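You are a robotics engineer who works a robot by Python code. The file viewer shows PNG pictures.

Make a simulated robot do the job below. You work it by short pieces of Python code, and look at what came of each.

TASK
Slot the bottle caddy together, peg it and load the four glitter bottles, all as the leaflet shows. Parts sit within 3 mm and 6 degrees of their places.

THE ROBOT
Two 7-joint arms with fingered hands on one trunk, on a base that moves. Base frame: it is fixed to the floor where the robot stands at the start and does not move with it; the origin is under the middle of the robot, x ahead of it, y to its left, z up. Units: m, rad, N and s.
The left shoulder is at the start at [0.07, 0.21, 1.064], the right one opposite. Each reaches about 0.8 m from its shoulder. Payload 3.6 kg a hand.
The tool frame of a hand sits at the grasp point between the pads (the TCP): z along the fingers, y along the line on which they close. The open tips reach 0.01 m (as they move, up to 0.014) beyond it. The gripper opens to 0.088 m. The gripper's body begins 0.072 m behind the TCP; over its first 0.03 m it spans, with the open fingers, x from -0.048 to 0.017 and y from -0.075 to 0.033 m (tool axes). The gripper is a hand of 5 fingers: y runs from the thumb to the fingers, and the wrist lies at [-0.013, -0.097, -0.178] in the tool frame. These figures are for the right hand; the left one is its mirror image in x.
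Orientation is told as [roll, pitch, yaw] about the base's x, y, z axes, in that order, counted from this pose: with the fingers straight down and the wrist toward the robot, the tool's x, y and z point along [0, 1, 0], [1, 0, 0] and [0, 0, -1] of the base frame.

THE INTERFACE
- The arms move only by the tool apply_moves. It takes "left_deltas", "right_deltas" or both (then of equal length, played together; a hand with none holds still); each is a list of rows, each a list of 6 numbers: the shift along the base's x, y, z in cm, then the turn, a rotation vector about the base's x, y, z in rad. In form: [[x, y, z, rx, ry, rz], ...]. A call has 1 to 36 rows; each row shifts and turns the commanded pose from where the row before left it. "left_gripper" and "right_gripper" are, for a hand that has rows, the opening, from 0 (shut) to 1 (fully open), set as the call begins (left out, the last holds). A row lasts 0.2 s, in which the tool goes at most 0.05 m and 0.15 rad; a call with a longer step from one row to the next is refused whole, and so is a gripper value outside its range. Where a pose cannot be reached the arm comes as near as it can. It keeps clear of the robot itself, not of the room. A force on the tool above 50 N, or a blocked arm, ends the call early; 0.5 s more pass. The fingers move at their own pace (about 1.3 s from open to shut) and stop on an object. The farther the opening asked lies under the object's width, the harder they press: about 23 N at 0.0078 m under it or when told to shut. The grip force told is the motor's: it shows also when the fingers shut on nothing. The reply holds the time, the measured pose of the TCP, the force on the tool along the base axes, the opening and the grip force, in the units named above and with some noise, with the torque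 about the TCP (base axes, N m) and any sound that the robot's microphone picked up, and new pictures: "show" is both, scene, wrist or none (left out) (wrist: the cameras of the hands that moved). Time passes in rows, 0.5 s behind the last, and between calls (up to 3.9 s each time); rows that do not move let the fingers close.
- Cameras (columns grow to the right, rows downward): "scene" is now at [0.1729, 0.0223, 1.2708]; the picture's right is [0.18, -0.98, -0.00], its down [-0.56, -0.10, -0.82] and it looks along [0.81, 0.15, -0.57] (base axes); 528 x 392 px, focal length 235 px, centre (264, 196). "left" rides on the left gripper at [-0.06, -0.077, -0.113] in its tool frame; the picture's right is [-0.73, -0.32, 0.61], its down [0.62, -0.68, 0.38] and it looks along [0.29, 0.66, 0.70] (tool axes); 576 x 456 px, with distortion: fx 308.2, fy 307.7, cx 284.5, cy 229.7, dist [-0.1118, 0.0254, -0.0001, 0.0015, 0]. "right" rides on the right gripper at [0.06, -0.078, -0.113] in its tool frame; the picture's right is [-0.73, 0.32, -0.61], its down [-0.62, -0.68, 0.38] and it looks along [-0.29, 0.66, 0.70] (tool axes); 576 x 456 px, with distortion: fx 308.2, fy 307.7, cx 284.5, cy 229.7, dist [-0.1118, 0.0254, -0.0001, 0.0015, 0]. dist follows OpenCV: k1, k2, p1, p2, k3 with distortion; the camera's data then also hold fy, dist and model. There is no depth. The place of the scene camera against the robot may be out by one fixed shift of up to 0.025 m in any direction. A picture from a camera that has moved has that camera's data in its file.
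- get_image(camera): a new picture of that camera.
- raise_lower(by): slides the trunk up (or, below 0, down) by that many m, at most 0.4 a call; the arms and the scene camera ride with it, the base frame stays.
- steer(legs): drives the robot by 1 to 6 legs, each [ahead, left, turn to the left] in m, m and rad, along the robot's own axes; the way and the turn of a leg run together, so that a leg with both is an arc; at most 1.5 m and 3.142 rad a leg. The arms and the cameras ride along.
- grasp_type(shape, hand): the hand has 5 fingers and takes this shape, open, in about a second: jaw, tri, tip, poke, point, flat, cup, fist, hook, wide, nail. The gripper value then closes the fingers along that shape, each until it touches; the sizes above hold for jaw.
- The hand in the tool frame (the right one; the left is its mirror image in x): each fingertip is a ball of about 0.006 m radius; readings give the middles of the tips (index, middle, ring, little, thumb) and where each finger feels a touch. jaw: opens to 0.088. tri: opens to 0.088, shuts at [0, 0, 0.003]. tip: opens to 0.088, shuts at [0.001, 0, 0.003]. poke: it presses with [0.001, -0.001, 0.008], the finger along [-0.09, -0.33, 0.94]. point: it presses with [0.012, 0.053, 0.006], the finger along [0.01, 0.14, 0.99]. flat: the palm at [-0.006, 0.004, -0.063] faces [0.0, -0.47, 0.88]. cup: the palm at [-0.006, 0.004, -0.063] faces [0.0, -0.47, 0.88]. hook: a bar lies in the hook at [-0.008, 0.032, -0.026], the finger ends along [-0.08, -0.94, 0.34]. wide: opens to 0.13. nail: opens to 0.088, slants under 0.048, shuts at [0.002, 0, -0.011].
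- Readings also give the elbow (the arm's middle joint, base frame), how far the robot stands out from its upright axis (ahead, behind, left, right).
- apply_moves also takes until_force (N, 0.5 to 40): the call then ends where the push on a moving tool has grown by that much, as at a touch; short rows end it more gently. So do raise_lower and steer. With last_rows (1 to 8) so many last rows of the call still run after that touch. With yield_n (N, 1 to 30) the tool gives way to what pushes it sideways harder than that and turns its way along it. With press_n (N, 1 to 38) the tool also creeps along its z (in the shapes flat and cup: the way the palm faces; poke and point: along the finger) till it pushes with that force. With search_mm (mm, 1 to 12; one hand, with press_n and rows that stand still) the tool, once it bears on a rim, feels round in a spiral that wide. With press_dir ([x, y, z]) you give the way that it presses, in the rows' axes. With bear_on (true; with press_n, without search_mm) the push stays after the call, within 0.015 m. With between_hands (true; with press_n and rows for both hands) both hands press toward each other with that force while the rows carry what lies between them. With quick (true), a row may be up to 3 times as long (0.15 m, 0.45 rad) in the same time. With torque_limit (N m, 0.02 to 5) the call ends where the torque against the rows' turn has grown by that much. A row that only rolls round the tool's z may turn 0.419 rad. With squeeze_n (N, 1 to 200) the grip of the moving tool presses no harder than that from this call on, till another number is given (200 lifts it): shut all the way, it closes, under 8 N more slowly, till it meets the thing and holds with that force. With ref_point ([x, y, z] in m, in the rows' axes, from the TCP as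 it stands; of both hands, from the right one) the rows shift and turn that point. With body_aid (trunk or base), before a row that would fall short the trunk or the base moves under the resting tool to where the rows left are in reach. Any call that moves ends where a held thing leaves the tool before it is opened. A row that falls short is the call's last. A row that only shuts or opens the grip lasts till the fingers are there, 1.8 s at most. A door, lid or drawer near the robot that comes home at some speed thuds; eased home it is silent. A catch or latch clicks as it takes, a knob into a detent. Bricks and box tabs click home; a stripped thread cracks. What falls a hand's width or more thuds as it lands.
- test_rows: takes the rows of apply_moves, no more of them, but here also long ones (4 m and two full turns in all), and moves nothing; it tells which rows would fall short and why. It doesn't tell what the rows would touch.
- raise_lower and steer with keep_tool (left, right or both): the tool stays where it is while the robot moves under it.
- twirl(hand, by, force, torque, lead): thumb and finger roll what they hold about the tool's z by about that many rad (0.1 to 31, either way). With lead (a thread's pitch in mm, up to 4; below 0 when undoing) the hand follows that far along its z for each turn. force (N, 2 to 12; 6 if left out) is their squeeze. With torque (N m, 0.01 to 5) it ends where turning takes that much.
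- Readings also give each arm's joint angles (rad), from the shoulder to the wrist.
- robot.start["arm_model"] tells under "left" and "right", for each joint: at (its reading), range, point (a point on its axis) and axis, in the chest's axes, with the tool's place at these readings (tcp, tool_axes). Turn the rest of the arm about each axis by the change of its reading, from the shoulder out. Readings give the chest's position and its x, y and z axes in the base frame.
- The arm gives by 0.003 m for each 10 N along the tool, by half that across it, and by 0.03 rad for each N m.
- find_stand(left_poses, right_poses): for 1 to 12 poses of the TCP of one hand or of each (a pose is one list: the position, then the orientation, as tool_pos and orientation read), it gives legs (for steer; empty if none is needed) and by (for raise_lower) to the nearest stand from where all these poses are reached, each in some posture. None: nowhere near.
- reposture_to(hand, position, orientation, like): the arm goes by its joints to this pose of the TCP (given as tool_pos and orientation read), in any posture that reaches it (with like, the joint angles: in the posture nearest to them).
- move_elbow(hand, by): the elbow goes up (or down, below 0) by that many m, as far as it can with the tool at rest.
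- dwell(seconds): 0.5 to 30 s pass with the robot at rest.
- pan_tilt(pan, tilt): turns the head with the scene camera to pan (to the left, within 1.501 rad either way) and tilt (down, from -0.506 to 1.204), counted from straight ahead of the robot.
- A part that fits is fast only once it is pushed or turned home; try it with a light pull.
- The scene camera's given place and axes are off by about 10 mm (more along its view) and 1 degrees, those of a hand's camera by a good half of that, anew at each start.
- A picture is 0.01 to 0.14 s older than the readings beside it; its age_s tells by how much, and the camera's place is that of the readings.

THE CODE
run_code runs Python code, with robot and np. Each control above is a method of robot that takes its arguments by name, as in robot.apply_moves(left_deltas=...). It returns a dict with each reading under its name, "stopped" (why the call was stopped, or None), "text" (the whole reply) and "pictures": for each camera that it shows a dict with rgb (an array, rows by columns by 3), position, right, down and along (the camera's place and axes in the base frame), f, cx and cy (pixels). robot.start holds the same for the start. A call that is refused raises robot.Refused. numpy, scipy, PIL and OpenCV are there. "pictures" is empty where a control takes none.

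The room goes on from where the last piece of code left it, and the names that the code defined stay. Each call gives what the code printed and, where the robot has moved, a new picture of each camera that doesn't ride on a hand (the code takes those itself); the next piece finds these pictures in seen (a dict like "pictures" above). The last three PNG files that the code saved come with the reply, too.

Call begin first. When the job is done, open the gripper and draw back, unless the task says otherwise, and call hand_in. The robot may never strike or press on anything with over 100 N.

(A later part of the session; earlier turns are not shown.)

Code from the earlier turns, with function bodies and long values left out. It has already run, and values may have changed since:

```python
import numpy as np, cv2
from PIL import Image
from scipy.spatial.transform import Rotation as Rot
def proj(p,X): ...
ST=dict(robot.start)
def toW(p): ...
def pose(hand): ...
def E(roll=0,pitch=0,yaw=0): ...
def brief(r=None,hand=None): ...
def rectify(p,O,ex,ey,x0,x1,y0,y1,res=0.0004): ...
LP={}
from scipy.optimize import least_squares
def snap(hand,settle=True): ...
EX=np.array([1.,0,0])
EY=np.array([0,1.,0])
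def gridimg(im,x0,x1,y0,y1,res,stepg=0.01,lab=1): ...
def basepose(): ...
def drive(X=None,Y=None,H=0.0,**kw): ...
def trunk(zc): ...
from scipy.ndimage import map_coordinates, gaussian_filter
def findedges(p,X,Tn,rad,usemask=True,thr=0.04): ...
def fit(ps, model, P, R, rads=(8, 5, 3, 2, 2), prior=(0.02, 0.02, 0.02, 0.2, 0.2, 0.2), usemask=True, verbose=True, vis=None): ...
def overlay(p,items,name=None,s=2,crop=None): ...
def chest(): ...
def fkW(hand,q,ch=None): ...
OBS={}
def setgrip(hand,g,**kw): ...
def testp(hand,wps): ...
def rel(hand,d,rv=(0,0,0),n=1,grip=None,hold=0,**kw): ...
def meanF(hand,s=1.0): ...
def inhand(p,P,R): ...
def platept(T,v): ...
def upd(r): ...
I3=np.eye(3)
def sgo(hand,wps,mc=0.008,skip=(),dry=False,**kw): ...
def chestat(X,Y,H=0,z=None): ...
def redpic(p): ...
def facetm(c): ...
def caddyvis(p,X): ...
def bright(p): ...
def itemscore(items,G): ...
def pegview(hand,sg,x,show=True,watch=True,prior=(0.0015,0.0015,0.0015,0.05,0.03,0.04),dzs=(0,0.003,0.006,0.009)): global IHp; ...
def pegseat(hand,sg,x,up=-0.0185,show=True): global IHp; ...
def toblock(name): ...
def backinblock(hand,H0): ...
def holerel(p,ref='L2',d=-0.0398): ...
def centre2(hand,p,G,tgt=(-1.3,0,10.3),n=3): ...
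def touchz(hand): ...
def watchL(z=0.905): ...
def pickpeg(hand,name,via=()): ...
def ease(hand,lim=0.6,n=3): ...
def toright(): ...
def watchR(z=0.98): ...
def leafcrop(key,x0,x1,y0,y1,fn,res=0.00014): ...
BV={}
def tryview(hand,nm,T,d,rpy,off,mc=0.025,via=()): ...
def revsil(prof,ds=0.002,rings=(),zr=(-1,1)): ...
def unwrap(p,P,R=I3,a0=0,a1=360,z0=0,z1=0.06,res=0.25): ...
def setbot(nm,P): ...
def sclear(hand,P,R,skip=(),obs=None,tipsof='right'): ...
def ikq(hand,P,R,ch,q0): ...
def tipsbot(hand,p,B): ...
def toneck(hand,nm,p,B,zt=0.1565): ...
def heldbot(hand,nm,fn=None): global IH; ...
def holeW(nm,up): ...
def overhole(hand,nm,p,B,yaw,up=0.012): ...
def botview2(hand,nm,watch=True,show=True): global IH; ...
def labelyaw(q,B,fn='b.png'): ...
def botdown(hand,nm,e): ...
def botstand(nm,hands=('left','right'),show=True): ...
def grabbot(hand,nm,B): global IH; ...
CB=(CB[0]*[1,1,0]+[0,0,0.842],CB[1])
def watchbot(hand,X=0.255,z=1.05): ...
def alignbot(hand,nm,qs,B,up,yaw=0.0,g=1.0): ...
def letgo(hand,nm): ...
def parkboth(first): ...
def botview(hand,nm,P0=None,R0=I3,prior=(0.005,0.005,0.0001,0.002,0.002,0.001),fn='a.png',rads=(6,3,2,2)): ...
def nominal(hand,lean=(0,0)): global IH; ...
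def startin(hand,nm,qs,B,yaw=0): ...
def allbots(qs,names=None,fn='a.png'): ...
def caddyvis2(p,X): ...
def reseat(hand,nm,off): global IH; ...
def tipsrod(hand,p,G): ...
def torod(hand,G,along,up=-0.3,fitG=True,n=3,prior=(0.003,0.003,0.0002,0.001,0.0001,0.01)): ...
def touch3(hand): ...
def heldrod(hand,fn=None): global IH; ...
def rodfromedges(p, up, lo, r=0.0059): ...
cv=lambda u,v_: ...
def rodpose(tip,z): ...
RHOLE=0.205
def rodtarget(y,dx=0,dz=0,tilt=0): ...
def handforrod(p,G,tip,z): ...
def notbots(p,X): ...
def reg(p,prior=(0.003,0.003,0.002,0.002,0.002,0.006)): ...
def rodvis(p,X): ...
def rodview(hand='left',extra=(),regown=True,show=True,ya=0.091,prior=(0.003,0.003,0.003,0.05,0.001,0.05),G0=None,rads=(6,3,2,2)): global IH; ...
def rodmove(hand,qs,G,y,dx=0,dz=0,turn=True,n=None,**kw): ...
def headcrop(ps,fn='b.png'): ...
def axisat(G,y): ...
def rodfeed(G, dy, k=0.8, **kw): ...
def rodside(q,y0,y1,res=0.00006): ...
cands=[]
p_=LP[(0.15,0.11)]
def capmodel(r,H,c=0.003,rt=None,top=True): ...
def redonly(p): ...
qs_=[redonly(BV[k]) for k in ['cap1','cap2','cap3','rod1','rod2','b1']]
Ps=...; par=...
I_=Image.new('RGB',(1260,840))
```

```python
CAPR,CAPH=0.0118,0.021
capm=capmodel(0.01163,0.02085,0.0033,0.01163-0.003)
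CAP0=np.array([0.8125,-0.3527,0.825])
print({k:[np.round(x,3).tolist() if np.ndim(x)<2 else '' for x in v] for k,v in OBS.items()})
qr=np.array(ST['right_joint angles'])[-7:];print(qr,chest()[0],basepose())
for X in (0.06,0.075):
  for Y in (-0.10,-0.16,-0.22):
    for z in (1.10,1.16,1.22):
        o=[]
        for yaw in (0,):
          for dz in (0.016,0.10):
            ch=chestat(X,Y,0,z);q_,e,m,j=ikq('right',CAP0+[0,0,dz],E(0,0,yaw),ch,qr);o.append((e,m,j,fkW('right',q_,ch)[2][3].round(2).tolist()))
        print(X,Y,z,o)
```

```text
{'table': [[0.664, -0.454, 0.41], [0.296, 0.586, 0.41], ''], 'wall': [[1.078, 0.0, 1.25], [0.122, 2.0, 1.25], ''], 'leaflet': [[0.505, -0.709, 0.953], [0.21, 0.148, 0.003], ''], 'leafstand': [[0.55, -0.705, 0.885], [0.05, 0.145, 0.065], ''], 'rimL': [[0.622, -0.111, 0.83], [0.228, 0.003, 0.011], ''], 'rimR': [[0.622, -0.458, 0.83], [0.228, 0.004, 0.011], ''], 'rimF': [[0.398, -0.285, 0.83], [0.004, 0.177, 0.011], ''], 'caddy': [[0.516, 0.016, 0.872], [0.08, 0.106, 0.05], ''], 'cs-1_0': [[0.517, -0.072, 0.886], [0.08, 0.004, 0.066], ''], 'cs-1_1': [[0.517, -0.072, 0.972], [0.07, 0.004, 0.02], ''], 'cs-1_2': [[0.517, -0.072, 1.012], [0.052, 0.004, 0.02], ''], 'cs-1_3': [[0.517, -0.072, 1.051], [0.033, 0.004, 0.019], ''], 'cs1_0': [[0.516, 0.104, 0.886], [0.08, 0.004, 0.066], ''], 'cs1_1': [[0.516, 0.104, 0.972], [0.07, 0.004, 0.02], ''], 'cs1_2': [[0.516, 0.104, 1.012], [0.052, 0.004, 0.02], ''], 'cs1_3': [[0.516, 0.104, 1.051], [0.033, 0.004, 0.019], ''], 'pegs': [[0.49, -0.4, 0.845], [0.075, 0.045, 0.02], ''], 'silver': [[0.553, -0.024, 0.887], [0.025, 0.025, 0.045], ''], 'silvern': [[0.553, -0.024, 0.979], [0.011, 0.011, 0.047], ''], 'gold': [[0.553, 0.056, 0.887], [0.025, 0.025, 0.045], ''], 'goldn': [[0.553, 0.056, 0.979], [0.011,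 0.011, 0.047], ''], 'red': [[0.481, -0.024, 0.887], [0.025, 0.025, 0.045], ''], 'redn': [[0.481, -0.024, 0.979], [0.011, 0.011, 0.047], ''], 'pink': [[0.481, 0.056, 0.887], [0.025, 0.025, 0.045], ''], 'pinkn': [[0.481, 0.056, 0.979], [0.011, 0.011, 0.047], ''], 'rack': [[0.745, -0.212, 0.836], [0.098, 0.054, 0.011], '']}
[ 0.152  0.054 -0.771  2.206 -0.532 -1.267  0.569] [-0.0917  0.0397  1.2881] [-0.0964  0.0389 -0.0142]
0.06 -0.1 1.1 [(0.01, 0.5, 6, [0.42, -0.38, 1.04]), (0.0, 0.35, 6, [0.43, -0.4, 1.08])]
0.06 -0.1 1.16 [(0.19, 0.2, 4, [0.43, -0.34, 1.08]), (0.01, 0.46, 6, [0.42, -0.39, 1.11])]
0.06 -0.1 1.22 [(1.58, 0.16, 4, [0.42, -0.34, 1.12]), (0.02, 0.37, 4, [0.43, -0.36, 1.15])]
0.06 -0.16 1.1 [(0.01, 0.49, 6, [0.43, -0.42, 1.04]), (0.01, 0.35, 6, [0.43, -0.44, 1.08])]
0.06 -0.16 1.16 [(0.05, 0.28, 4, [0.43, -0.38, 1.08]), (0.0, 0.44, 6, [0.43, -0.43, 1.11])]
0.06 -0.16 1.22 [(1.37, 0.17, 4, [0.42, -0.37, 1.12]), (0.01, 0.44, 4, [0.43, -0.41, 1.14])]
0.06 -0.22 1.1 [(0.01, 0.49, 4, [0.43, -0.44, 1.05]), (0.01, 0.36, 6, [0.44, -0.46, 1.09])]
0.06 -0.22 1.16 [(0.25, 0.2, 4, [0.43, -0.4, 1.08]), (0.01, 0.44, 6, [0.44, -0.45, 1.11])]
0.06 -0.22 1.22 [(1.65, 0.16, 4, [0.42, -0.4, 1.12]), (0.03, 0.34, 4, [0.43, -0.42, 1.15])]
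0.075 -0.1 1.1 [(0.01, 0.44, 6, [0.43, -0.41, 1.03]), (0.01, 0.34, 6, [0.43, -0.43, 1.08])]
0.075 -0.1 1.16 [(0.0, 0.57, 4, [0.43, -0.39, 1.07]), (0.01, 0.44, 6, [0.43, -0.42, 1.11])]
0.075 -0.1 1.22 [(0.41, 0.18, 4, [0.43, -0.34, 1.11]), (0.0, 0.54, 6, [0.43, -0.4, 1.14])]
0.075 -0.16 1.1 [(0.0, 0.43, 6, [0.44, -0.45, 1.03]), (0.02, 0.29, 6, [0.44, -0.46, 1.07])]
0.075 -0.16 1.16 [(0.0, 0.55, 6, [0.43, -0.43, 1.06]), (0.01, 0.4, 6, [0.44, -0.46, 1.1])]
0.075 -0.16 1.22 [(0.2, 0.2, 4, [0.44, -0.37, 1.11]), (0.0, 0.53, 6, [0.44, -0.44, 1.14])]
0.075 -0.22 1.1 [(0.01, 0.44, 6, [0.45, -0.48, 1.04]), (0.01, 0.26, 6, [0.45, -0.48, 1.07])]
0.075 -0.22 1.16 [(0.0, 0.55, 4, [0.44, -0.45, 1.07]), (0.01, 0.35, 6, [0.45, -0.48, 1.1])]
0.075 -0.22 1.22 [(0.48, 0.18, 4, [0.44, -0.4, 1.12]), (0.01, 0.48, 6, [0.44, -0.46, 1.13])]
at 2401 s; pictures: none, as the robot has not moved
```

```python
ql_=np.array(ST['left_joint angles'])[-7:];print(ql_)
RY=lambda a:Rot.from_euler('y',a,degrees=True).as_matrix()
for X in (-0.1,-0.03,0.04):
  for z in (1.12,1.20,1.28):
    ch=chestat(X,0.016,0,z)
    for a in (-20,0,25,50):
        o=[]
        q_,e,m,j=ikq('right',np.array([0.5165,-0.10,1.047]),RY(a)@E(90,0,0),ch,qr);o.append((e,m,j,q_.round(1).tolist(),fkW('right',q_,ch)[2][3].round(2).tolist()))
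        print(X,z,a,o)
```

```text
[ 1.887  0.705 -1.936  1.874  1.002 -1.11   1.374]
-0.1 1.12 -20 [(0.0, 0.59, 6, [0.6, 0.4, -0.1, 1.5, 1.9, -0.8, 0.2], [0.16, -0.3, 0.9])]
-0.1 1.12 0 [(0.0, 0.65, 6, [0.6, 0.5, -0.3, 1.6, 1.7, -0.8, 0.7], [0.16, -0.34, 0.92])]
-0.1 1.12 25 [(0.0, 0.62, 6, [0.9, 0.7, -0.6, 1.6, 1.7, -0.8, 1.3], [0.17, -0.39, 0.98])]
-0.1 1.12 50 [(0.0, 0.49, 6, [1.2, 0.8, -1.0, 1.5, 1.9, -0.9, 1.6], [0.19, -0.4, 1.05])]
-0.1 1.2 -20 [(0.0, 0.52, 6, [0.5, 0.3, -0.1, 1.3, 2.0, -0.9, -0.1], [0.14, -0.28, 0.96])]
-0.1 1.2 0 [(0.0, 0.62, 6, [0.5, 0.4, -0.2, 1.5, 1.8, -0.8, 0.4], [0.14, -0.31, 0.97])]
-0.1 1.2 25 [(0.0, 0.62, 6, [0.7, 0.6, -0.5, 1.5, 1.7, -0.8, 1.1], [0.15, -0.36, 1.02])]
-0.1 1.2 50 [(0.0, 0.52, 6, [1.0, 0.8, -0.9, 1.4, 1.9, -0.9, 1.5], [0.18, -0.39, 1.08])]
-0.1 1.28 -20 [(0.0, 0.42, 6, [0.5, 0.2, -0.1, 1.1, 2.1, -1.0, -0.4], [0.14, -0.26, 1.03])]
-0.1 1.28 0 [(0.0, 0.56, 6, [0.5, 0.3, -0.2, 1.3, 1.9, -0.9, 0.1], [0.13, -0.29, 1.03])]
-0.1 1.28 25 [(0.0, 0.6, 6, [0.5, 0.5, -0.4, 1.4, 1.7, -0.8, 0.8], [0.14, -0.33, 1.06])]
-0.1 1.28 50 [(0.0, 0.53, 6, [0.8, 0.7, -0.8, 1.3, 1.8, -0.9, 1.3], [0.17, -0.37, 1.11])]
-0.03 1.12 -20 [(0.0, 0.65, 6, [0.4, 0.4, -0.1, 1.8, 1.8, -0.8, 0.3], [0.17, -0.32, 0.87])]
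-0.03 1.12 0 [(0.0, 0.62, 4, [0.4, 0.6, -0.2, 1.9, 1.6, -0.7, 0.9], [0.17, -0.37, 0.91])]
-0.03 1.12 25 [(0.0, 0.6, 4, [0.7, 0.9, -0.5, 1.9, 1.6, -0.7, 1.5], [0.19, -0.42, 0.98])]
-0.03 1.12 50 [(0.0, 0.58, 6, [1.1, 1.0, -0.9, 1.8, 1.9, -0.8, 1.8], [0.21, -0.44, 1.05])]
-0.03 1.2 -20 [(0.0, 0.59, 6, [0.3, 0.3, -0.1, 1.7, 1.9, -0.8, -0.0], [0.15, -0.3, 0.93])]
-0.03 1.2 0 [(0.0, 0.68, 6, [0.3, 0.5, -0.2, 1.8, 1.7, -0.7, 0.6], [0.15, -0.34, 0.95])]
-0.03 1.2 25 [(0.0, 0.68, 4, [0.5, 0.8, -0.4, 1.8, 1.6, -0.7, 1.2], [0.17, -0.4, 1.01])]
-0.03 1.2 50 [(0.0, 0.61, 6, [0.8, 0.9, -0.8, 1.8, 1.8, -0.8, 1.6], [0.2, -0.43, 1.07])]
-0.03 1.28 -20 [(0.0, 0.49, 6, [0.2, 0.3, -0.1, 1.5, 2.0, -0.9, -0.3], [0.14, -0.28, 1.0])]
-0.03 1.28 0 [(0.0, 0.62, 6, [0.2, 0.4, -0.1, 1.6, 1.8, -0.8, 0.3], [0.13, -0.31, 1.01])]
-0.03 1.28 25 [(0.0, 0.68, 6, [0.3, 0.6, -0.4, 1.7, 1.6, -0.7, 1.0], [0.15, -0.37, 1.05])]
-0.03 1.28 50 [(0.0, 0.62, 6, [0.6, 0.8, -0.7, 1.7, 1.7, -0.8, 1.5], [0.18, -0.41, 1.11])]
0.04 1.12 -20 [(0.0, 0.42, 4, [0.2, 0.5, -0.0, 2.1, 1.7, -0.7, 0.4], [0.18, -0.34, 0.86])]
0.04 1.12 0 [(0.0, 0.34, 4, [0.2, 0.7, -0.1, 2.2, 1.6, -0.6, 1.0], [0.19, -0.4, 0.9])]
0.04 1.12 25 [(0.0, 0.32, 4, [0.4, 1.0, -0.4, 2.2, 1.5, -0.7, 1.6], [0.21, -0.45, 0.98])]
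0.04 1.12 50 [(0.0, 0.39, 4, [0.9, 1.2, -0.8, 2.1, 1.8, -0.8, 1.9], [0.23, -0.47, 1.05])]
0.04 1.2 -20 [(0.0, 0.56, 4, [0.0, 0.4, 0.0, 2.0, 1.9, -0.8, 0.1], [0.15, -0.31, 0.92])]
0.04 1.2 0 [(0.0, 0.46, 4, [0.0, 0.6, -0.1, 2.1, 1.7, -0.7, 0.7], [0.15, -0.36, 0.94])]
0.04 1.2 25 [(0.0, 0.4, 4, [0.2, 0.9, -0.3, 2.1, 1.5, -0.6, 1.4], [0.18, -0.43, 1.01])]
0.04 1.2 50 [(0.0, 0.44, 4, [0.6, 1.1, -0.7, 2.1, 1.7, -0.7, 1.8], [0.22, -0.46, 1.08])]
0.04 1.28 -20 [(0.0, 0.53, 6, [-0.0, 0.3, -0.0, 1.7, 2.0, -0.9, -0.3], [0.14, -0.29, 0.99])]
0.04 1.28 0 [(0.0, 0.65, 4, [-0.0, 0.4, -0.1, 1.9, 1.8, -0.8, 0.3], [0.13, -0.32, 1.0])]
0.04 1.28 25 [(0.0, 0.55, 4, [0.1, 0.7, -0.3, 2.0, 1.6, -0.7, 1.0], [0.15, -0.39, 1.05])]
0.04 1.28 50 [(0.0, 0.55, 4, [0.3, 1.0, -0.6, 2.0, 1.6, -0.7, 1.6], [0.2, -0.44, 1.11])]
at 2401 s; pictures: none, as the robot has not moved
```

```python
OBS['rod']=(platept(CB,[0,0.002,RHOLE]),np.array([0.012,0.109,0.012]),CB[1])
b=basepose()
sgo('left',[(np.array([0.47,0.24,1.19]),E(0,-8,0)),(np.array([b[0]+0.52,b[1]+0.35,1.25]),E(0,-25,0))],mc=0.015)
sgo('right',[(np.array([0.36,-0.02,1.13]),E(0,-30,4)),(np.array([0.40,-0.13,1.19]),E(0,-22,0)),(np.array([b[0]+0.55,b[1]-0.22,1.22]),E(0,-20,0))],mc=0.015)
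brief();print(ST['left_joint angles'],ST['right_joint angles'],ST['left_elbow'],ST['right_elbow'])
```

```text
left clear [(0.0777, 'rod', 'f0'), (0.08, 'cs1_3', 'f0'), (0.1106, 'cs1_2', 'f0')] 
right clear [(0.0773, 'pinkn', 'f1'), (0.0831, 'cs1_2', 'f0'), (0.0919, 'cs1_3', 'f0')] right hand would fall short: row 2, 3, 4, 5, 6 (row 2: the arm would meet the robot's body; short by 0.024 m and 0.017 rad; another posture of the arm reaches the last pose; with body_aid the robot looks for a place from which the rows are in reach)
Traceback (most recent call last):
  File "code371", line 4, in <module>
    sgo('right',[(np.array([0.36,-0.02,1.13]),E(0,-30,4)),(np.array([0.40,-0.13,1.19]),E(0,-22,0)),(np.array([b[0]+0.55,b[1]-0.22,1.22]),E(0,-20,0))],mc=0.015)
    ~~~^^^^^^^^^^^^^^^^^^^^^^^^^^^^^^^^^^^^^^^^^^^^^^^^^^^^^^^^^^^^^^^^^^^^^^^^^^^^^^^^^^^^^^^^^^^^^^^^^^^^^^^^^^^^^^^^^^^^^^^^^^^^^^^^^^^^^^^^^^^^^^^^^^^^^^^^
  File "code125", line 26, in sgo
    if not ok: raise Exception('path refused')
               ^^^^^^^^^^^^^^^^^^^^^^^^^^^^^^^
Exception: path refused
at 2405 s; pictures: scene
```

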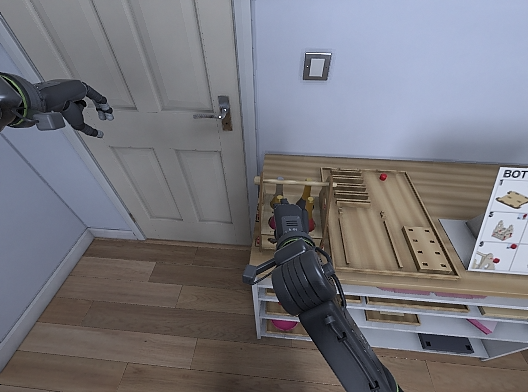

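```python
w=[(np.array([0.385,-0.07,1.075]),E(0,-28,4)),(np.array([0.43,-0.17,1.13]),E(0,-22,0)),(np.array([b[0]+0.57,b[1]-0.24,1.21]),E(0,-20,0))]
if sgo('right',w,mc=0.015,dry=True): sgo('right',w,mc=0.015)
brief();print(ST['left_joint angles'],ST['right_joint angles'],toW(ST['left_elbow']),toW(ST['right_elbow']))
```

```text
right clear [(0.0636, 'cs-1_3', 'f0'), (0.069, 'cs-1_2', 'f1'), (0.0736, 'pinkn', 'f1')] right hand would fall short: row 3, 4, 5, 6 (row 3: the arm would meet the robot's body; short by 0.022 m and 0.017 rad; another posture of the arm reaches the last pose; with body_aid the robot looks for a place from which the rows are in reach)
left p [0.4241 0.3891 1.2484] rpy [ -0.3 -24.9  -0. ] F [ 0.2 -0.4 -0.5] T [-0.01 -0.01 -0.02] gap 0.0237 gf 0.0
right p [0.3753 0.0491 1.0524] rpy [ -0.3 -31.9   7.8] F [-1.   0.2  0.6] T [ 0.01 -0.02 -0.02] gap 0.0372 gf 0.2
[2.098, 1.538, -1.813, 2.173, 1.025, -0.958, 0.826] [0.152, 0.056, -0.768, 2.203, -0.527, -1.264, 0.569] [0.0169 0.5523 1.3026] [ 0.0385 -0.1735  0.9862]
at 2405 s; pictures: scene
```

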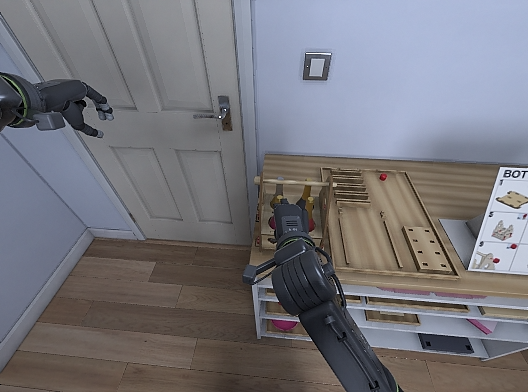

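```python
r=upd(robot.move_elbow(hand='right',by=0.06));print(r['stopped'],ST['right_joint angles'],toW(ST['right_elbow']));brief(hand='right')
for w in ([(np.array([0.385,-0.07,1.075]),E(0,-28,4)),(np.array([0.43,-0.17,1.13]),E(0,-22,0)),(np.array([b[0]+0.57,b[1]-0.24,1.21]),E(0,-20,0))],
          [(np.array([0.40,-0.07,1.13]),E(0,-32,8)),(np.array([0.47,-0.16,1.17]),E(0,-28,8)),(np.array([b[0]+0.58,b[1]-0.24,1.21]),E(0,-25,5))]):
    sgo('right',w,mc=0.015,dry=True)
```

```text
None [0.379, 0.246, -0.972, 2.203, -0.456, -1.41, 0.85] [ 0.1009 -0.2238  1.0129]
right p [0.3748 0.0496 1.0526] rpy [ -0.3 -31.9   7.7] F [ 0.2 -0.1  0.6] T [ 0.01 -0.01  0.02] gap 0.0372 gf 0.0
right clear [(0.0636, 'cs-1_3', 'f0'), (0.069, 'cs-1_2', 'f1'), (0.0741, 'pinkn', 'f1')] right hand would fall short: row 3, 4, 5, 6 (row 3: the arm would meet the robot's body; short by 0.021 m and 0.017 rad; another posture of the arm reaches the last pose; with body_aid the robot looks for a place from which the rows are in reach)
right clear [(0.0748, 'pinkn', 'f1'), (0.0805, 'cs-1_3', 'f1'), (0.0814, 'cs1_2', 'f0')] right hand would fall short: row 4, 5, 6 (row 4: the arm would meet the robot's body; short by 0.053 m and 0.035 rad; another posture of the arm reaches the last pose; with body_aid the robot looks for a place from which the rows are in reach)
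at 2406 s; pictures: scene
```

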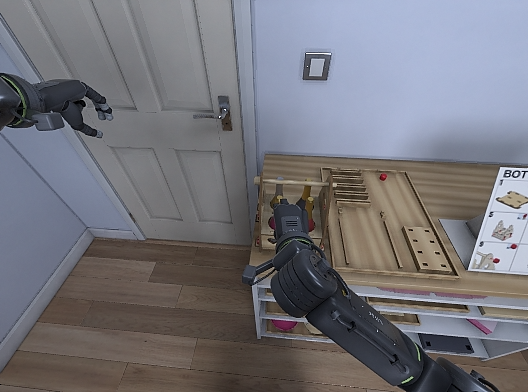

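```python
W_=[[(np.array([0.385,-0.05,1.10]),E(0,-20,15)),(np.array([0.44,-0.15,1.15]),E(0,-10,15)),(np.array([b[0]+0.57,b[1]-0.24,1.19]),E(0,-8,10))],
    [(np.array([0.385,-0.05,1.10]),E(0,-30,25)),(np.array([0.44,-0.15,1.15]),E(0,-25,30)),(np.array([b[0]+0.57,b[1]-0.22,1.21]),E(0,-20,25))],
    [(np.array([0.385,-0.05,1.10]),E(15,-25,15)),(np.array([0.44,-0.15,1.15]),E(20,-15,15)),(np.array([b[0]+0.57,b[1]-0.22,1.21]),E(15,-15,10))],
    [(np.array([0.385,-0.07,1.10]),E(0,-15,0)),(np.array([b[0]+0.55,b[1]-0.25,1.15]),E(0,-8,0))]]
ok_=[sgo('right',w,mc=0.015,dry=True) for w in W_];print(ok_)
```

```text
right clear [(0.0682, 'cs-1_3', 'f1'), (0.0747, 'pinkn', 'f1'), (0.0816, 'redn', 'f1')] right hand would fall short: row 2, 3, 4, 5, 6 (row 2: the arm would meet the robot's body; short by 0.041 m and 0.087 rad; another posture of the arm reaches the last pose; with body_aid the robot looks for a place from which the rows are in reach)
right clear [(0.0726, 'cs-1_3', 'f1'), (0.0749, 'pinkn', 'f1'), (0.082, 'cs1_2', 'f0')] 
right clear [(0.0685, 'cs-1_3', 'f1'), (0.0747, 'pinkn', 'f1'), (0.0818, 'redn', 'f1')] 
right clear [(0.0685, 'cs-1_3', 'f0'), (0.0745, 'pinkn', 'f1'), (0.0794, 'redn', 'f1')] right hand would fall short: row 1, 2, 3, 4, 5 (row 1: the arm would meet the robot's body; short by 0.005 m and 0.017 rad; another posture of the arm reaches the last pose; with body_aid the robot looks for a place from which the rows are in reach)
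[False, True, True, False]
at 2406 s; pictures: scene
```

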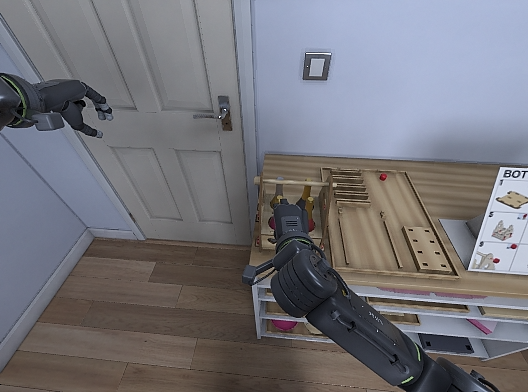

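```python
sgo('right',W_[2],mc=0.015)
brief();print(ST['left_joint angles'],ST['right_joint angles'],toW(ST['left_elbow']),toW(ST['right_elbow']))
print({k:v for k,v in ST.items() if 'stand' in k or 'out' in k})
```

```text
right clear [(0.0685, 'cs-1_3', 'f1'), (0.0747, 'pinkn', 'f1'), (0.0818, 'redn', 'f1')] 
left p [0.4239 0.3895 1.2499] rpy [ -0.2 -25.   -0. ] F [-0.2  1.3  0. ] T [ 0.02 -0.    0.01] gap 0.0237 gf 0.1
right p [ 0.4734 -0.1827  1.2106] rpy [ 14.9 -14.8   9.7] F [-0.4  0.7  0.1] T [-0.   -0.04 -0.03] gap 0.0372 gf 0.0
[2.096, 1.543, -1.815, 2.176, 1.019, -0.955, 0.826] [0.976, 0.941, -0.586, 1.927, 1.11, -1.223, 0.604] [0.0159 0.5519 1.2999] [ 0.144  -0.4131  1.2002]
{'stands out': [0.622, 0.267, 0.582, 0.527], 'right hand out of reach, approached as far as the arm can': 'row 1', "right joints allow a turn about the tool's z of": [2.094, -1.396], "left joints allow a turn about the tool's z of": [2.094, -1.047]}
at 2410 s; pictures: scene
```

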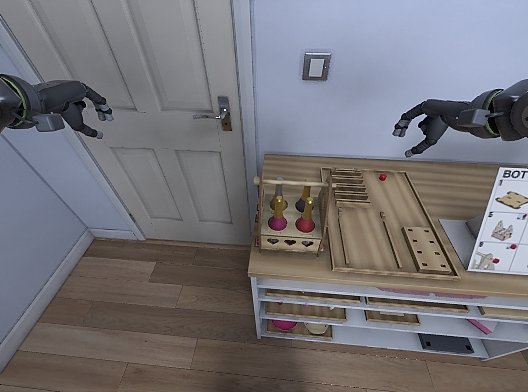

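```python
drive(0.068,-0.105,basepose()[2]);brief();print(toW(ST['left_elbow']),toW(ST['right_elbow']),ST['chest position'])
```

```text
base [ 0.071  -0.1036 -0.0142] None
left p [0.5869 0.245  1.2503] rpy [ -0.3 -25.   -0. ] F [-0.8  0.6 -0.5] T [ 0.03  0.01 -0.01] gap 0.0237 gf 0.1
right p [ 0.6381 -0.3245  1.2111] rpy [ 14.9 -14.8   9.8] F [-0.5 -0.5  0. ] T [-0.02  0.01  0.03] gap 0.0372 gf 0.0
[0.1822 0.4137 1.3012] [ 0.3081 -0.5565  1.2016] [0.1186, -0.0377, 1.289]
at 2413 s; pictures: scene
```

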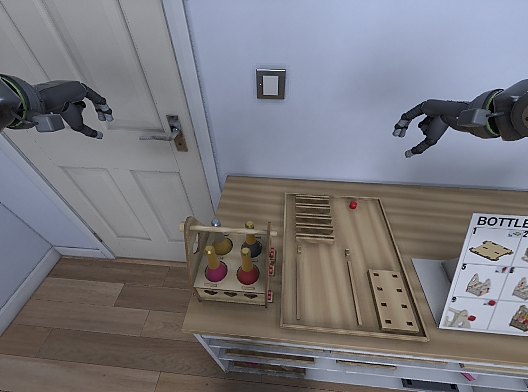

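```python
for hd in('left','right'):
    P,R=pose(hd);print(hd,sclear(hd,P-[0,0,0.14],R,tipsof=hd))
trunk(1.15);brief()
w=[(np.array([0.72,-0.345,1.02]),E(5,-8,5)),(CAP0+[-0.0,0,0.11],E(0,0,0))]
sgo('right',w,mc=0.02,dry=True)
```

```text
left (113, 'cs1_3', 'cam')
right (100, 'leaflet', 'body')
chest z 1.1515 None
left p [0.5866 0.2457 1.1111] rpy [ -0.2 -24.9   0. ] F [ 0.4 -0.3 -0.2] T [ 0.01  0.01 -0.01] gap 0.0237 gf 0.1
right p [ 0.6388 -0.3242  1.0729] rpy [ 15.  -14.8   9.8] F [0.4 0.1 0.5] T [-0.04  0.    0.01] gap 0.0372 gf 0.0
right clear [(0.0974, 'leaflet', 'body'), (0.1057, 'table', 'f0'), (0.1065, 'wall', 'palm')]
at 2415 s; pictures: scene
```

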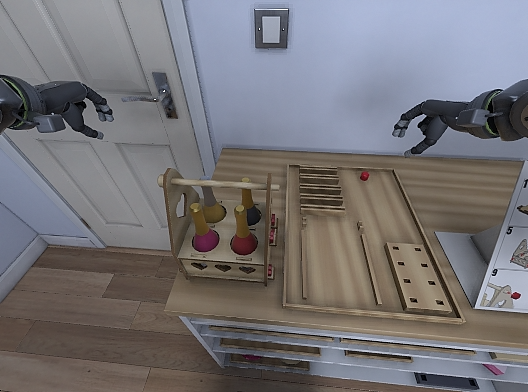

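```python
OBS['rimB']=(np.array([0.849,-0.285,0.830]),np.array([0.004,0.177,0.011]),I3)
sgo('right',w,mc=0.02)
c1=snap('right');brief(hand='right');print(ST['right_joint angles'],ST['right_fingertips'])
def redhand(p):
    q=redpic(p);a=p['rgb'].astype(float)
    q['lum']=np.log(gaussian_filter(np.clip((a[...,0]-a[...,1])/(a[...,0]+20),0,1),0.5)+0.5);return q
P_,_=fit([redhand(c1)],capm,CAP0,I3,rads=(12,8,5,3,2),prior=(0.02,0.02,0.00005,1e-4,1e-4,1e-4))
overlay(bright(c1),[(capm,P_,I3)],'a.png',2);
```

```text
right clear [(0.0843, 'rimB', 'f0'), (0.0974, 'leaflet', 'body'), (0.1057, 'table', 'f0')] 
right p [ 0.8126 -0.3527  0.9348] rpy [ 0.2  0.1 -0.4] F [-0.4  0.  -0.1] T [ 0.02 -0.01  0.  ] gap 0.0372 gf 0.0
[1.286, 0.361, -0.904, 0.735, 0.819, -1.091, 0.257] [[0.0073, 0.0244, 0.0031], [-0.0068, 0.0249, 0.0028], [-0.0215, -0.0061, -0.0473], [-0.0303, -0.0063, -0.0517], [0.0006, -0.0256, 0.0025]]
fit [ 811.9 -352.9  825. ] rpy [-0.  0. -0.] n 92 inl 88 med 0.2
at 2420 s; pictures: scene, a.png
```

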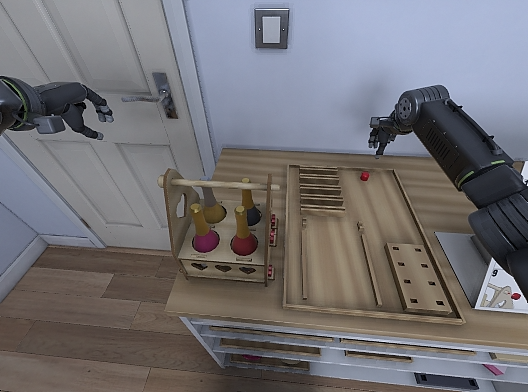

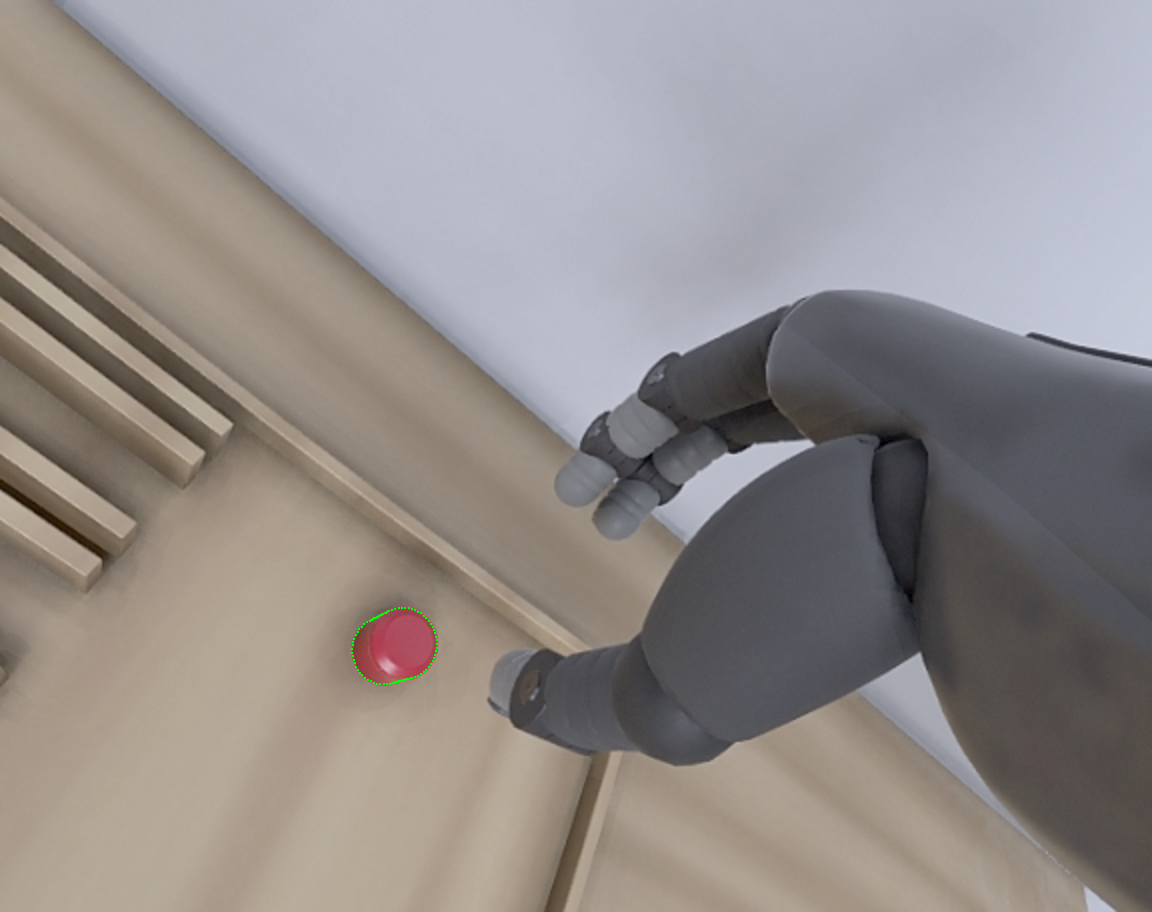

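```python
CAP0=P_.copy()
res=0.00012
A=gridimg(rectify(bright(c1),c1['tP']+c1['tR'][:,0]*0.0073,c1['tR'][:,1],-c1['tR'][:,2],-0.005,0.075,-0.02,0.06,res=res),-0.005,0.075,-0.02,0.06,res,0.005)
B=gridimg(rectify(bright(c1),np.array([0,0,0.841]),EX,EY,0.79,0.87,-0.39,-0.31,res=res),0.79,0.87,-0.39,-0.31,res,0.005)
I_=Image.new('RGB',(1360,680));I_.paste(A if not isinstance(A,np.ndarray) else Image.fromarray(A),(0,0));I_.paste(B if not isinstance(B,np.ndarray) else Image.fromarray(B),(680,0));I_.save('a.png')
```

```text
at 2420 s; pictures: a.png
```

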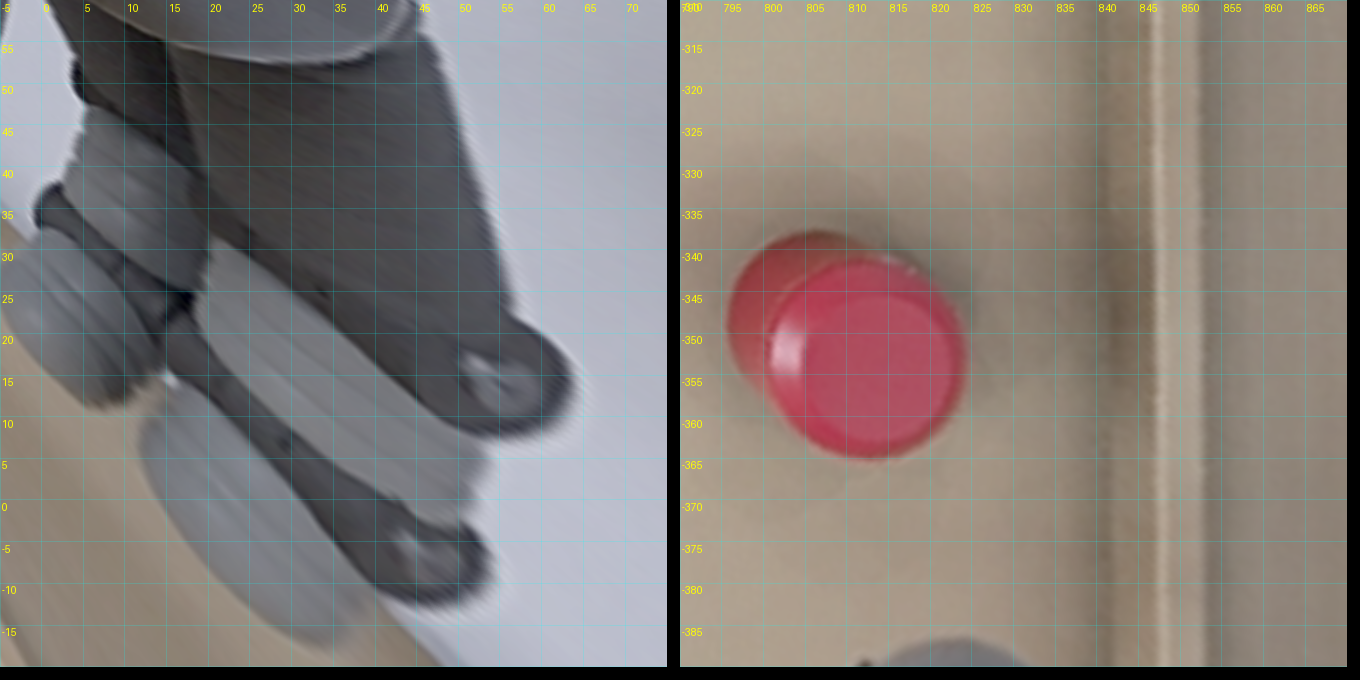

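```python
qr=np.array(ST['right_joint angles'])[-7:];b=basepose()
for z in (1.15,1.11,1.08):
    ch=chestat(b[0],b[1],b[2],z)
    for yaw in (-45,-35,-25,0,35):
        o=[]
        for dz in (0.015,0.06):
            q_,e,m,j=ikq('right',CAP0+[-0.002,0,dz],E(0,0,yaw),ch,qr);o.append((e,m,j,q_.round(2).tolist(),fkW('right',q_,ch)[2][3].round(2).tolist()))
        print(z,yaw,o[0],o[1][:3])
for yaw in (-25,-30,-35):
    print(yaw,testp('right',[(CAP0+[0,0,0.07],E(0,0,yaw)),(CAP0+[-0.002,0,0.015],E(0,0,yaw))]))
```

```text
1.15 -45 (0.54, 0.17, 4, [1.31, 0.06, -1.15, 0.21, 0.53, -1.03, 1.13], [0.44, -0.31, 1.08]) (0.03, 0.29, 6)
1.15 -35 (0.02, 0.34, 4, [1.31, 0.17, -1.35, 0.38, 0.76, -0.99, 1.02], [0.44, -0.34, 1.08]) (0.0, 0.34, 6)
1.15 -25 (0.0, 0.47, 6, [1.29, 0.27, -1.36, 0.53, 0.83, -0.94, 0.89], [0.43, -0.37, 1.07]) (0.0, 0.41, 6)
1.15 0 (0.0, 0.53, 4, [1.25, 0.35, -1.2, 0.56, 1.04, -0.81, 0.25], [0.43, -0.39, 1.07]) (0.0, 0.53, 6)
1.15 35 (1.57, 0.17, 4, [1.29, 0.25, -0.94, 0.2, 1.47, -0.89, -0.9], [0.44, -0.36, 1.08]) (0.95, 0.17, 4)
1.11 -45 (0.04, 0.27, 4, [1.4, 0.12, -1.46, 0.31, 0.84, -1.11, 1.16], [0.44, -0.32, 1.06]) (0.01, 0.23, 6)
1.11 -35 (0.0, 0.35, 6, [1.41, 0.26, -1.57, 0.56, 0.95, -1.06, 1.1], [0.44, -0.36, 1.06]) (0.0, 0.3, 6)
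1.11 -25 (0.0, 0.41, 6, [1.39, 0.34, -1.52, 0.66, 0.96, -1.0, 0.94], [0.43, -0.39, 1.06]) (0.0, 0.36, 6)
1.11 0 (0.0, 0.54, 6, [1.33, 0.41, -1.32, 0.68, 1.12, -0.87, 0.33], [0.43, -0.41, 1.05]) (0.0, 0.49, 6)
1.11 35 (1.01, 0.17, 4, [1.35, 0.25, -0.95, 0.2, 1.45, -0.97, -0.86], [0.44, -0.37, 1.06]) (0.62, 0.18, 4)
1.08 -45 (0.01, 0.25, 6, [1.48, 0.18, -1.65, 0.44, 1.02, -1.16, 1.21], [0.45, -0.34, 1.05]) (0.01, 0.2, 6)
1.08 -35 (0.0, 0.32, 6, [1.49, 0.29, -1.67, 0.62, 1.05, -1.1, 1.12], [0.44, -0.37, 1.05]) (0.0, 0.27, 6)
1.08 -25 (0.0, 0.38, 6, [1.47, 0.37, -1.6, 0.71, 1.04, -1.03, 0.96], [0.43, -0.4, 1.05]) (0.0, 0.34, 6)
1.08 0 (0.0, 0.5, 6, [1.4, 0.44, -1.39, 0.73, 1.18, -0.91, 0.36], [0.43, -0.42, 1.04]) (0.0, 0.45, 6)
1.08 35 (0.72, 0.17, 4, [1.41, 0.26, -1.0, 0.21, 1.49, -1.02, -0.83], [0.44, -0.37, 1.05]) (0.5, 0.18, 4)
-25 (4, 'every row is in reach')
-30 (4, 'every row is in reach')
-35 (5, 'every row is in reach')
at 2420 s; pictures: scene
```

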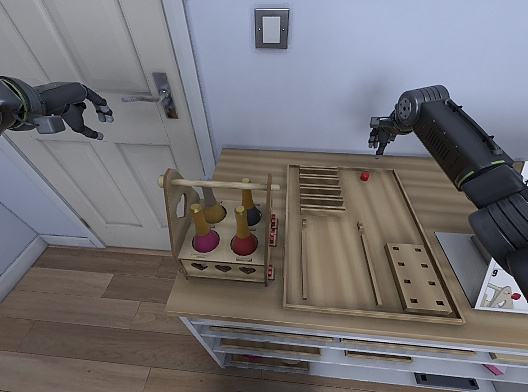

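```python
Rg=E(0,0,-32)
sgo('right',[(CAP0+[0,0,0.075],Rg),(CAP0+[0,0,0.042],Rg)],mc=0.008,grip=0.335,step=0.015)
def tipsmean(hand,n=4):
    T=[]
    for i in range(n): upd(robot.dwell(seconds=0.5));T.append(np.array(ST[hand+'_fingertips']))
    return np.mean(T,0)
TP=tipsmean('right',3);print((TP[[0,1,4]]*1000).round(1))
c2=snap('right');brief(hand='right');print(ST['right_joint angles'],c2['dis'])
P_,_=fit([redhand(c2)],capm,CAP0,I3,rads=(8,5,3,2),prior=(0.02,0.02,0.00005,1e-4,1e-4,1e-4))
P2_,_=fit([redhand(c2)],capm,CAP0,I3,rads=(8,5,3,2),prior=(0.02,0.02,0.02,1e-4,1e-4,1e-4))
P3_,_=fit([redhand(c1),redhand(c2)],capm,CAP0,I3,rads=(8,5,3,2),prior=(0.02,0.02,0.02,1e-4,1e-4,1e-4))
print('cap in tool',(inhand(c2,P_,I3)[0]*1000).round(1))
overlay(bright(c2),[(capm,P_,I3)],'a.png',4,crop=(150,170,420,420));
```

```text
right clear [(0.0175, 'rimB', 'f0'), (0.0377, 'table', 'f0'), (0.0679, 'rack', 'f4')] 
[[  7.2  20.2   4. ]
 [ -7.5  20.4   3.5]
 [ -0.1 -21.    2.6]]
right p [ 0.811  -0.354   0.8658] rpy [ -0.3   0.1 -32.3] F [ 0.4 -0.1  0. ] T [ 0.    0.   -0.01] gap 0.0283 gf 0.1
[1.251, 0.19, -0.981, 0.51, 0.466, -1.101, 0.916] [0.0006 0.0017 0.0006]
fit [ 811.9 -352.5  825. ] rpy [-0.  0.  0.] n 77 inl 77 med 0.24
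fit [ 811.6 -351.8  826.3] rpy [-0.  0. -0.] n 77 inl 77 med 0.17
fit [ 811.9 -352.7  824.9] rpy [0. 0. 0.] n 169 inl 161 med 0.31
cap in tool [ 0.9  0.3 41. ]
at 2425 s; pictures: scene, a.png
```

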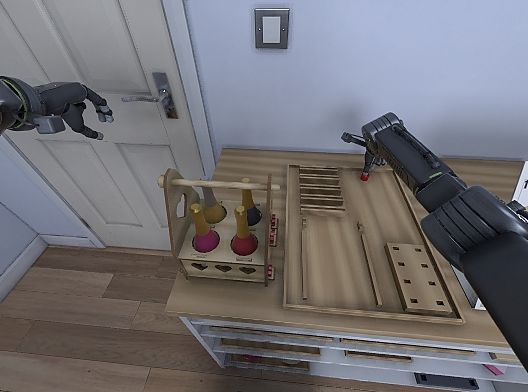

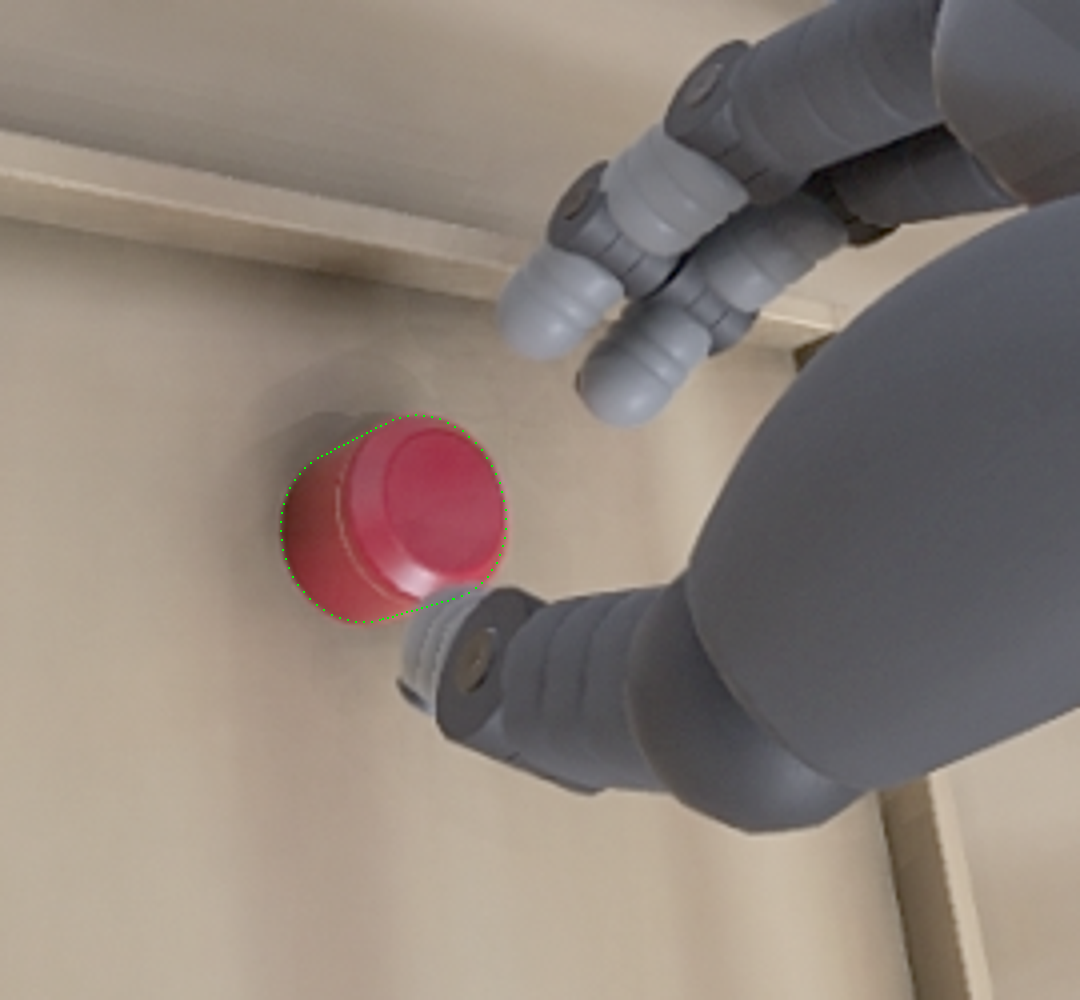

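```python
Rt=c2['tR']
r=rel('right',Rt@np.array([0.001,-0.0003,0.0])+[0,0,-0.014],n=4,until_force=2.2)
c3=snap('right');P_,_=fit([redhand(c3)],capm,CAP0,I3,rads=(6,3,2),prior=(0.02,0.02,0.00005,1e-4,1e-4,1e-4));L=inhand(c3,P_,I3)[0];print('cap in tool',(L*1000).round(1),meanF('right').round(2),ST.get('right_touch'))
if not r['stopped']:
    d=c3['tR']@(L-[-0.0001,0.0008,0.0155]);print(d)
    r=rel('right',d,n=8,until_force=2.2)
    c3=snap('right');P_,_=fit([redhand(c3)],capm,CAP0,I3,rads=(6,3,2),prior=(0.02,0.02,0.00005,1e-4,1e-4,1e-4));L=inhand(c3,P_,I3)[0];print('cap in tool',(L*1000).round(1),meanF('right').round(2),ST.get('right_touch'))
brief(hand='right')
overlay(bright(c3),[(capm,P_,I3)],'a.png',4,crop=(150,170,420,420));
```

```text
fit [ 811.  -352.7  825. ] rpy [ 0. -0.  0.] n 72 inl 72 med 0.2
cap in tool [-0.9 -0.5 26.6] [-0.02  0.18 -0.29] None
[-0.0016  0.     -0.0111]
fit [ 811.8 -353.3  825. ] rpy [ 0. -0.  0.] n 98 inl 91 med 0.26
cap in tool [-0.4  1.9 16.3] [ 0.08  0.22 -0.08] None
right p [ 0.8108 -0.3518  0.8409] rpy [ -0.3   0.1 -32.3] F [-0.2  0.2 -0.2] T [ 0.02 -0.03  0.02] gap 0.0283 gf 0.1
at 2431 s; pictures: scene, a.png
```

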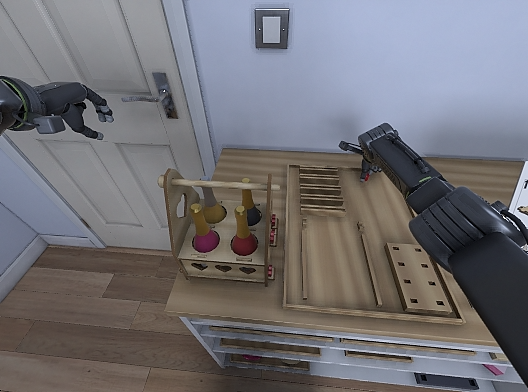

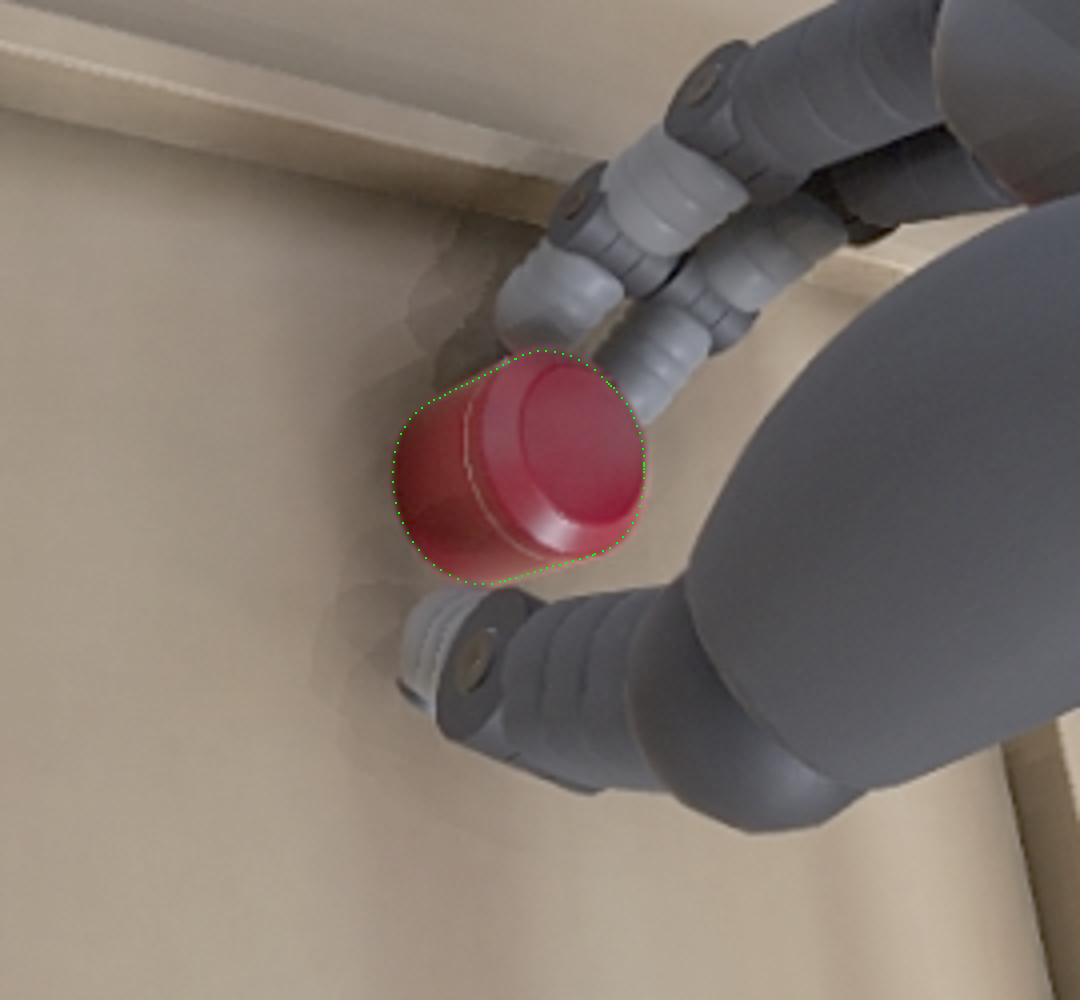

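```python
r=rel('right',c3['tR']@np.array([0,0.0004,0.0015]),n=2,until_force=2.2)
print(meanF('right').round(2),ST.get('right_touch'))
setgrip('right',0,squeeze_n=5);upd(robot.dwell(seconds=1.0))
brief(hand='right');print(ST.get('right_touch'),meanF('right').round(2));print((tipsmean('right',3)[[0,1,4]]*1000).round(1))
c4=snap('right');P_,R_=fit([redhand(c4)],capm,CAP0,I3,rads=(6,3,2),prior=(0.02,0.02,0.0005,0.03,0.03,1e-4));L=inhand(c4,P_,R_);print('cap in tool',(L[0]*1000).round(1),L[1][:,2].round(3))
overlay(bright(c4),[(capm,P_,R_)],'a.png',4,crop=(150,170,420,420));
```

```text
[ 0.09 -0.07  0.06] None
right p [ 0.8114 -0.352   0.8406] rpy [ -0.3   0.1 -32.3] F [-0.5  0.5  0.4] T [-0.   -0.02 -0.03] gap 0.0159 gf 4.9
[[0.0061, 0.01, 0.004], [-0.0057, 0.0097, 0.0041], None, None, [0.0003, -0.0119, 0.0024]] [-0.43 -0.16 -0.15]
[[  8.5  13.2   3.2]
 [ -8.1  13.8   4.1]
 [ -0.2 -16.2   1.8]]
fit [ 810.7 -352.1  825.4] rpy [0.71 0.74 0.  ] n 74 inl 62 med 0.31
cap in tool [-0.6 -0.2 14.9] [-0.008  0.015 -1.   ]
at 2439 s; pictures: scene, a.png
```

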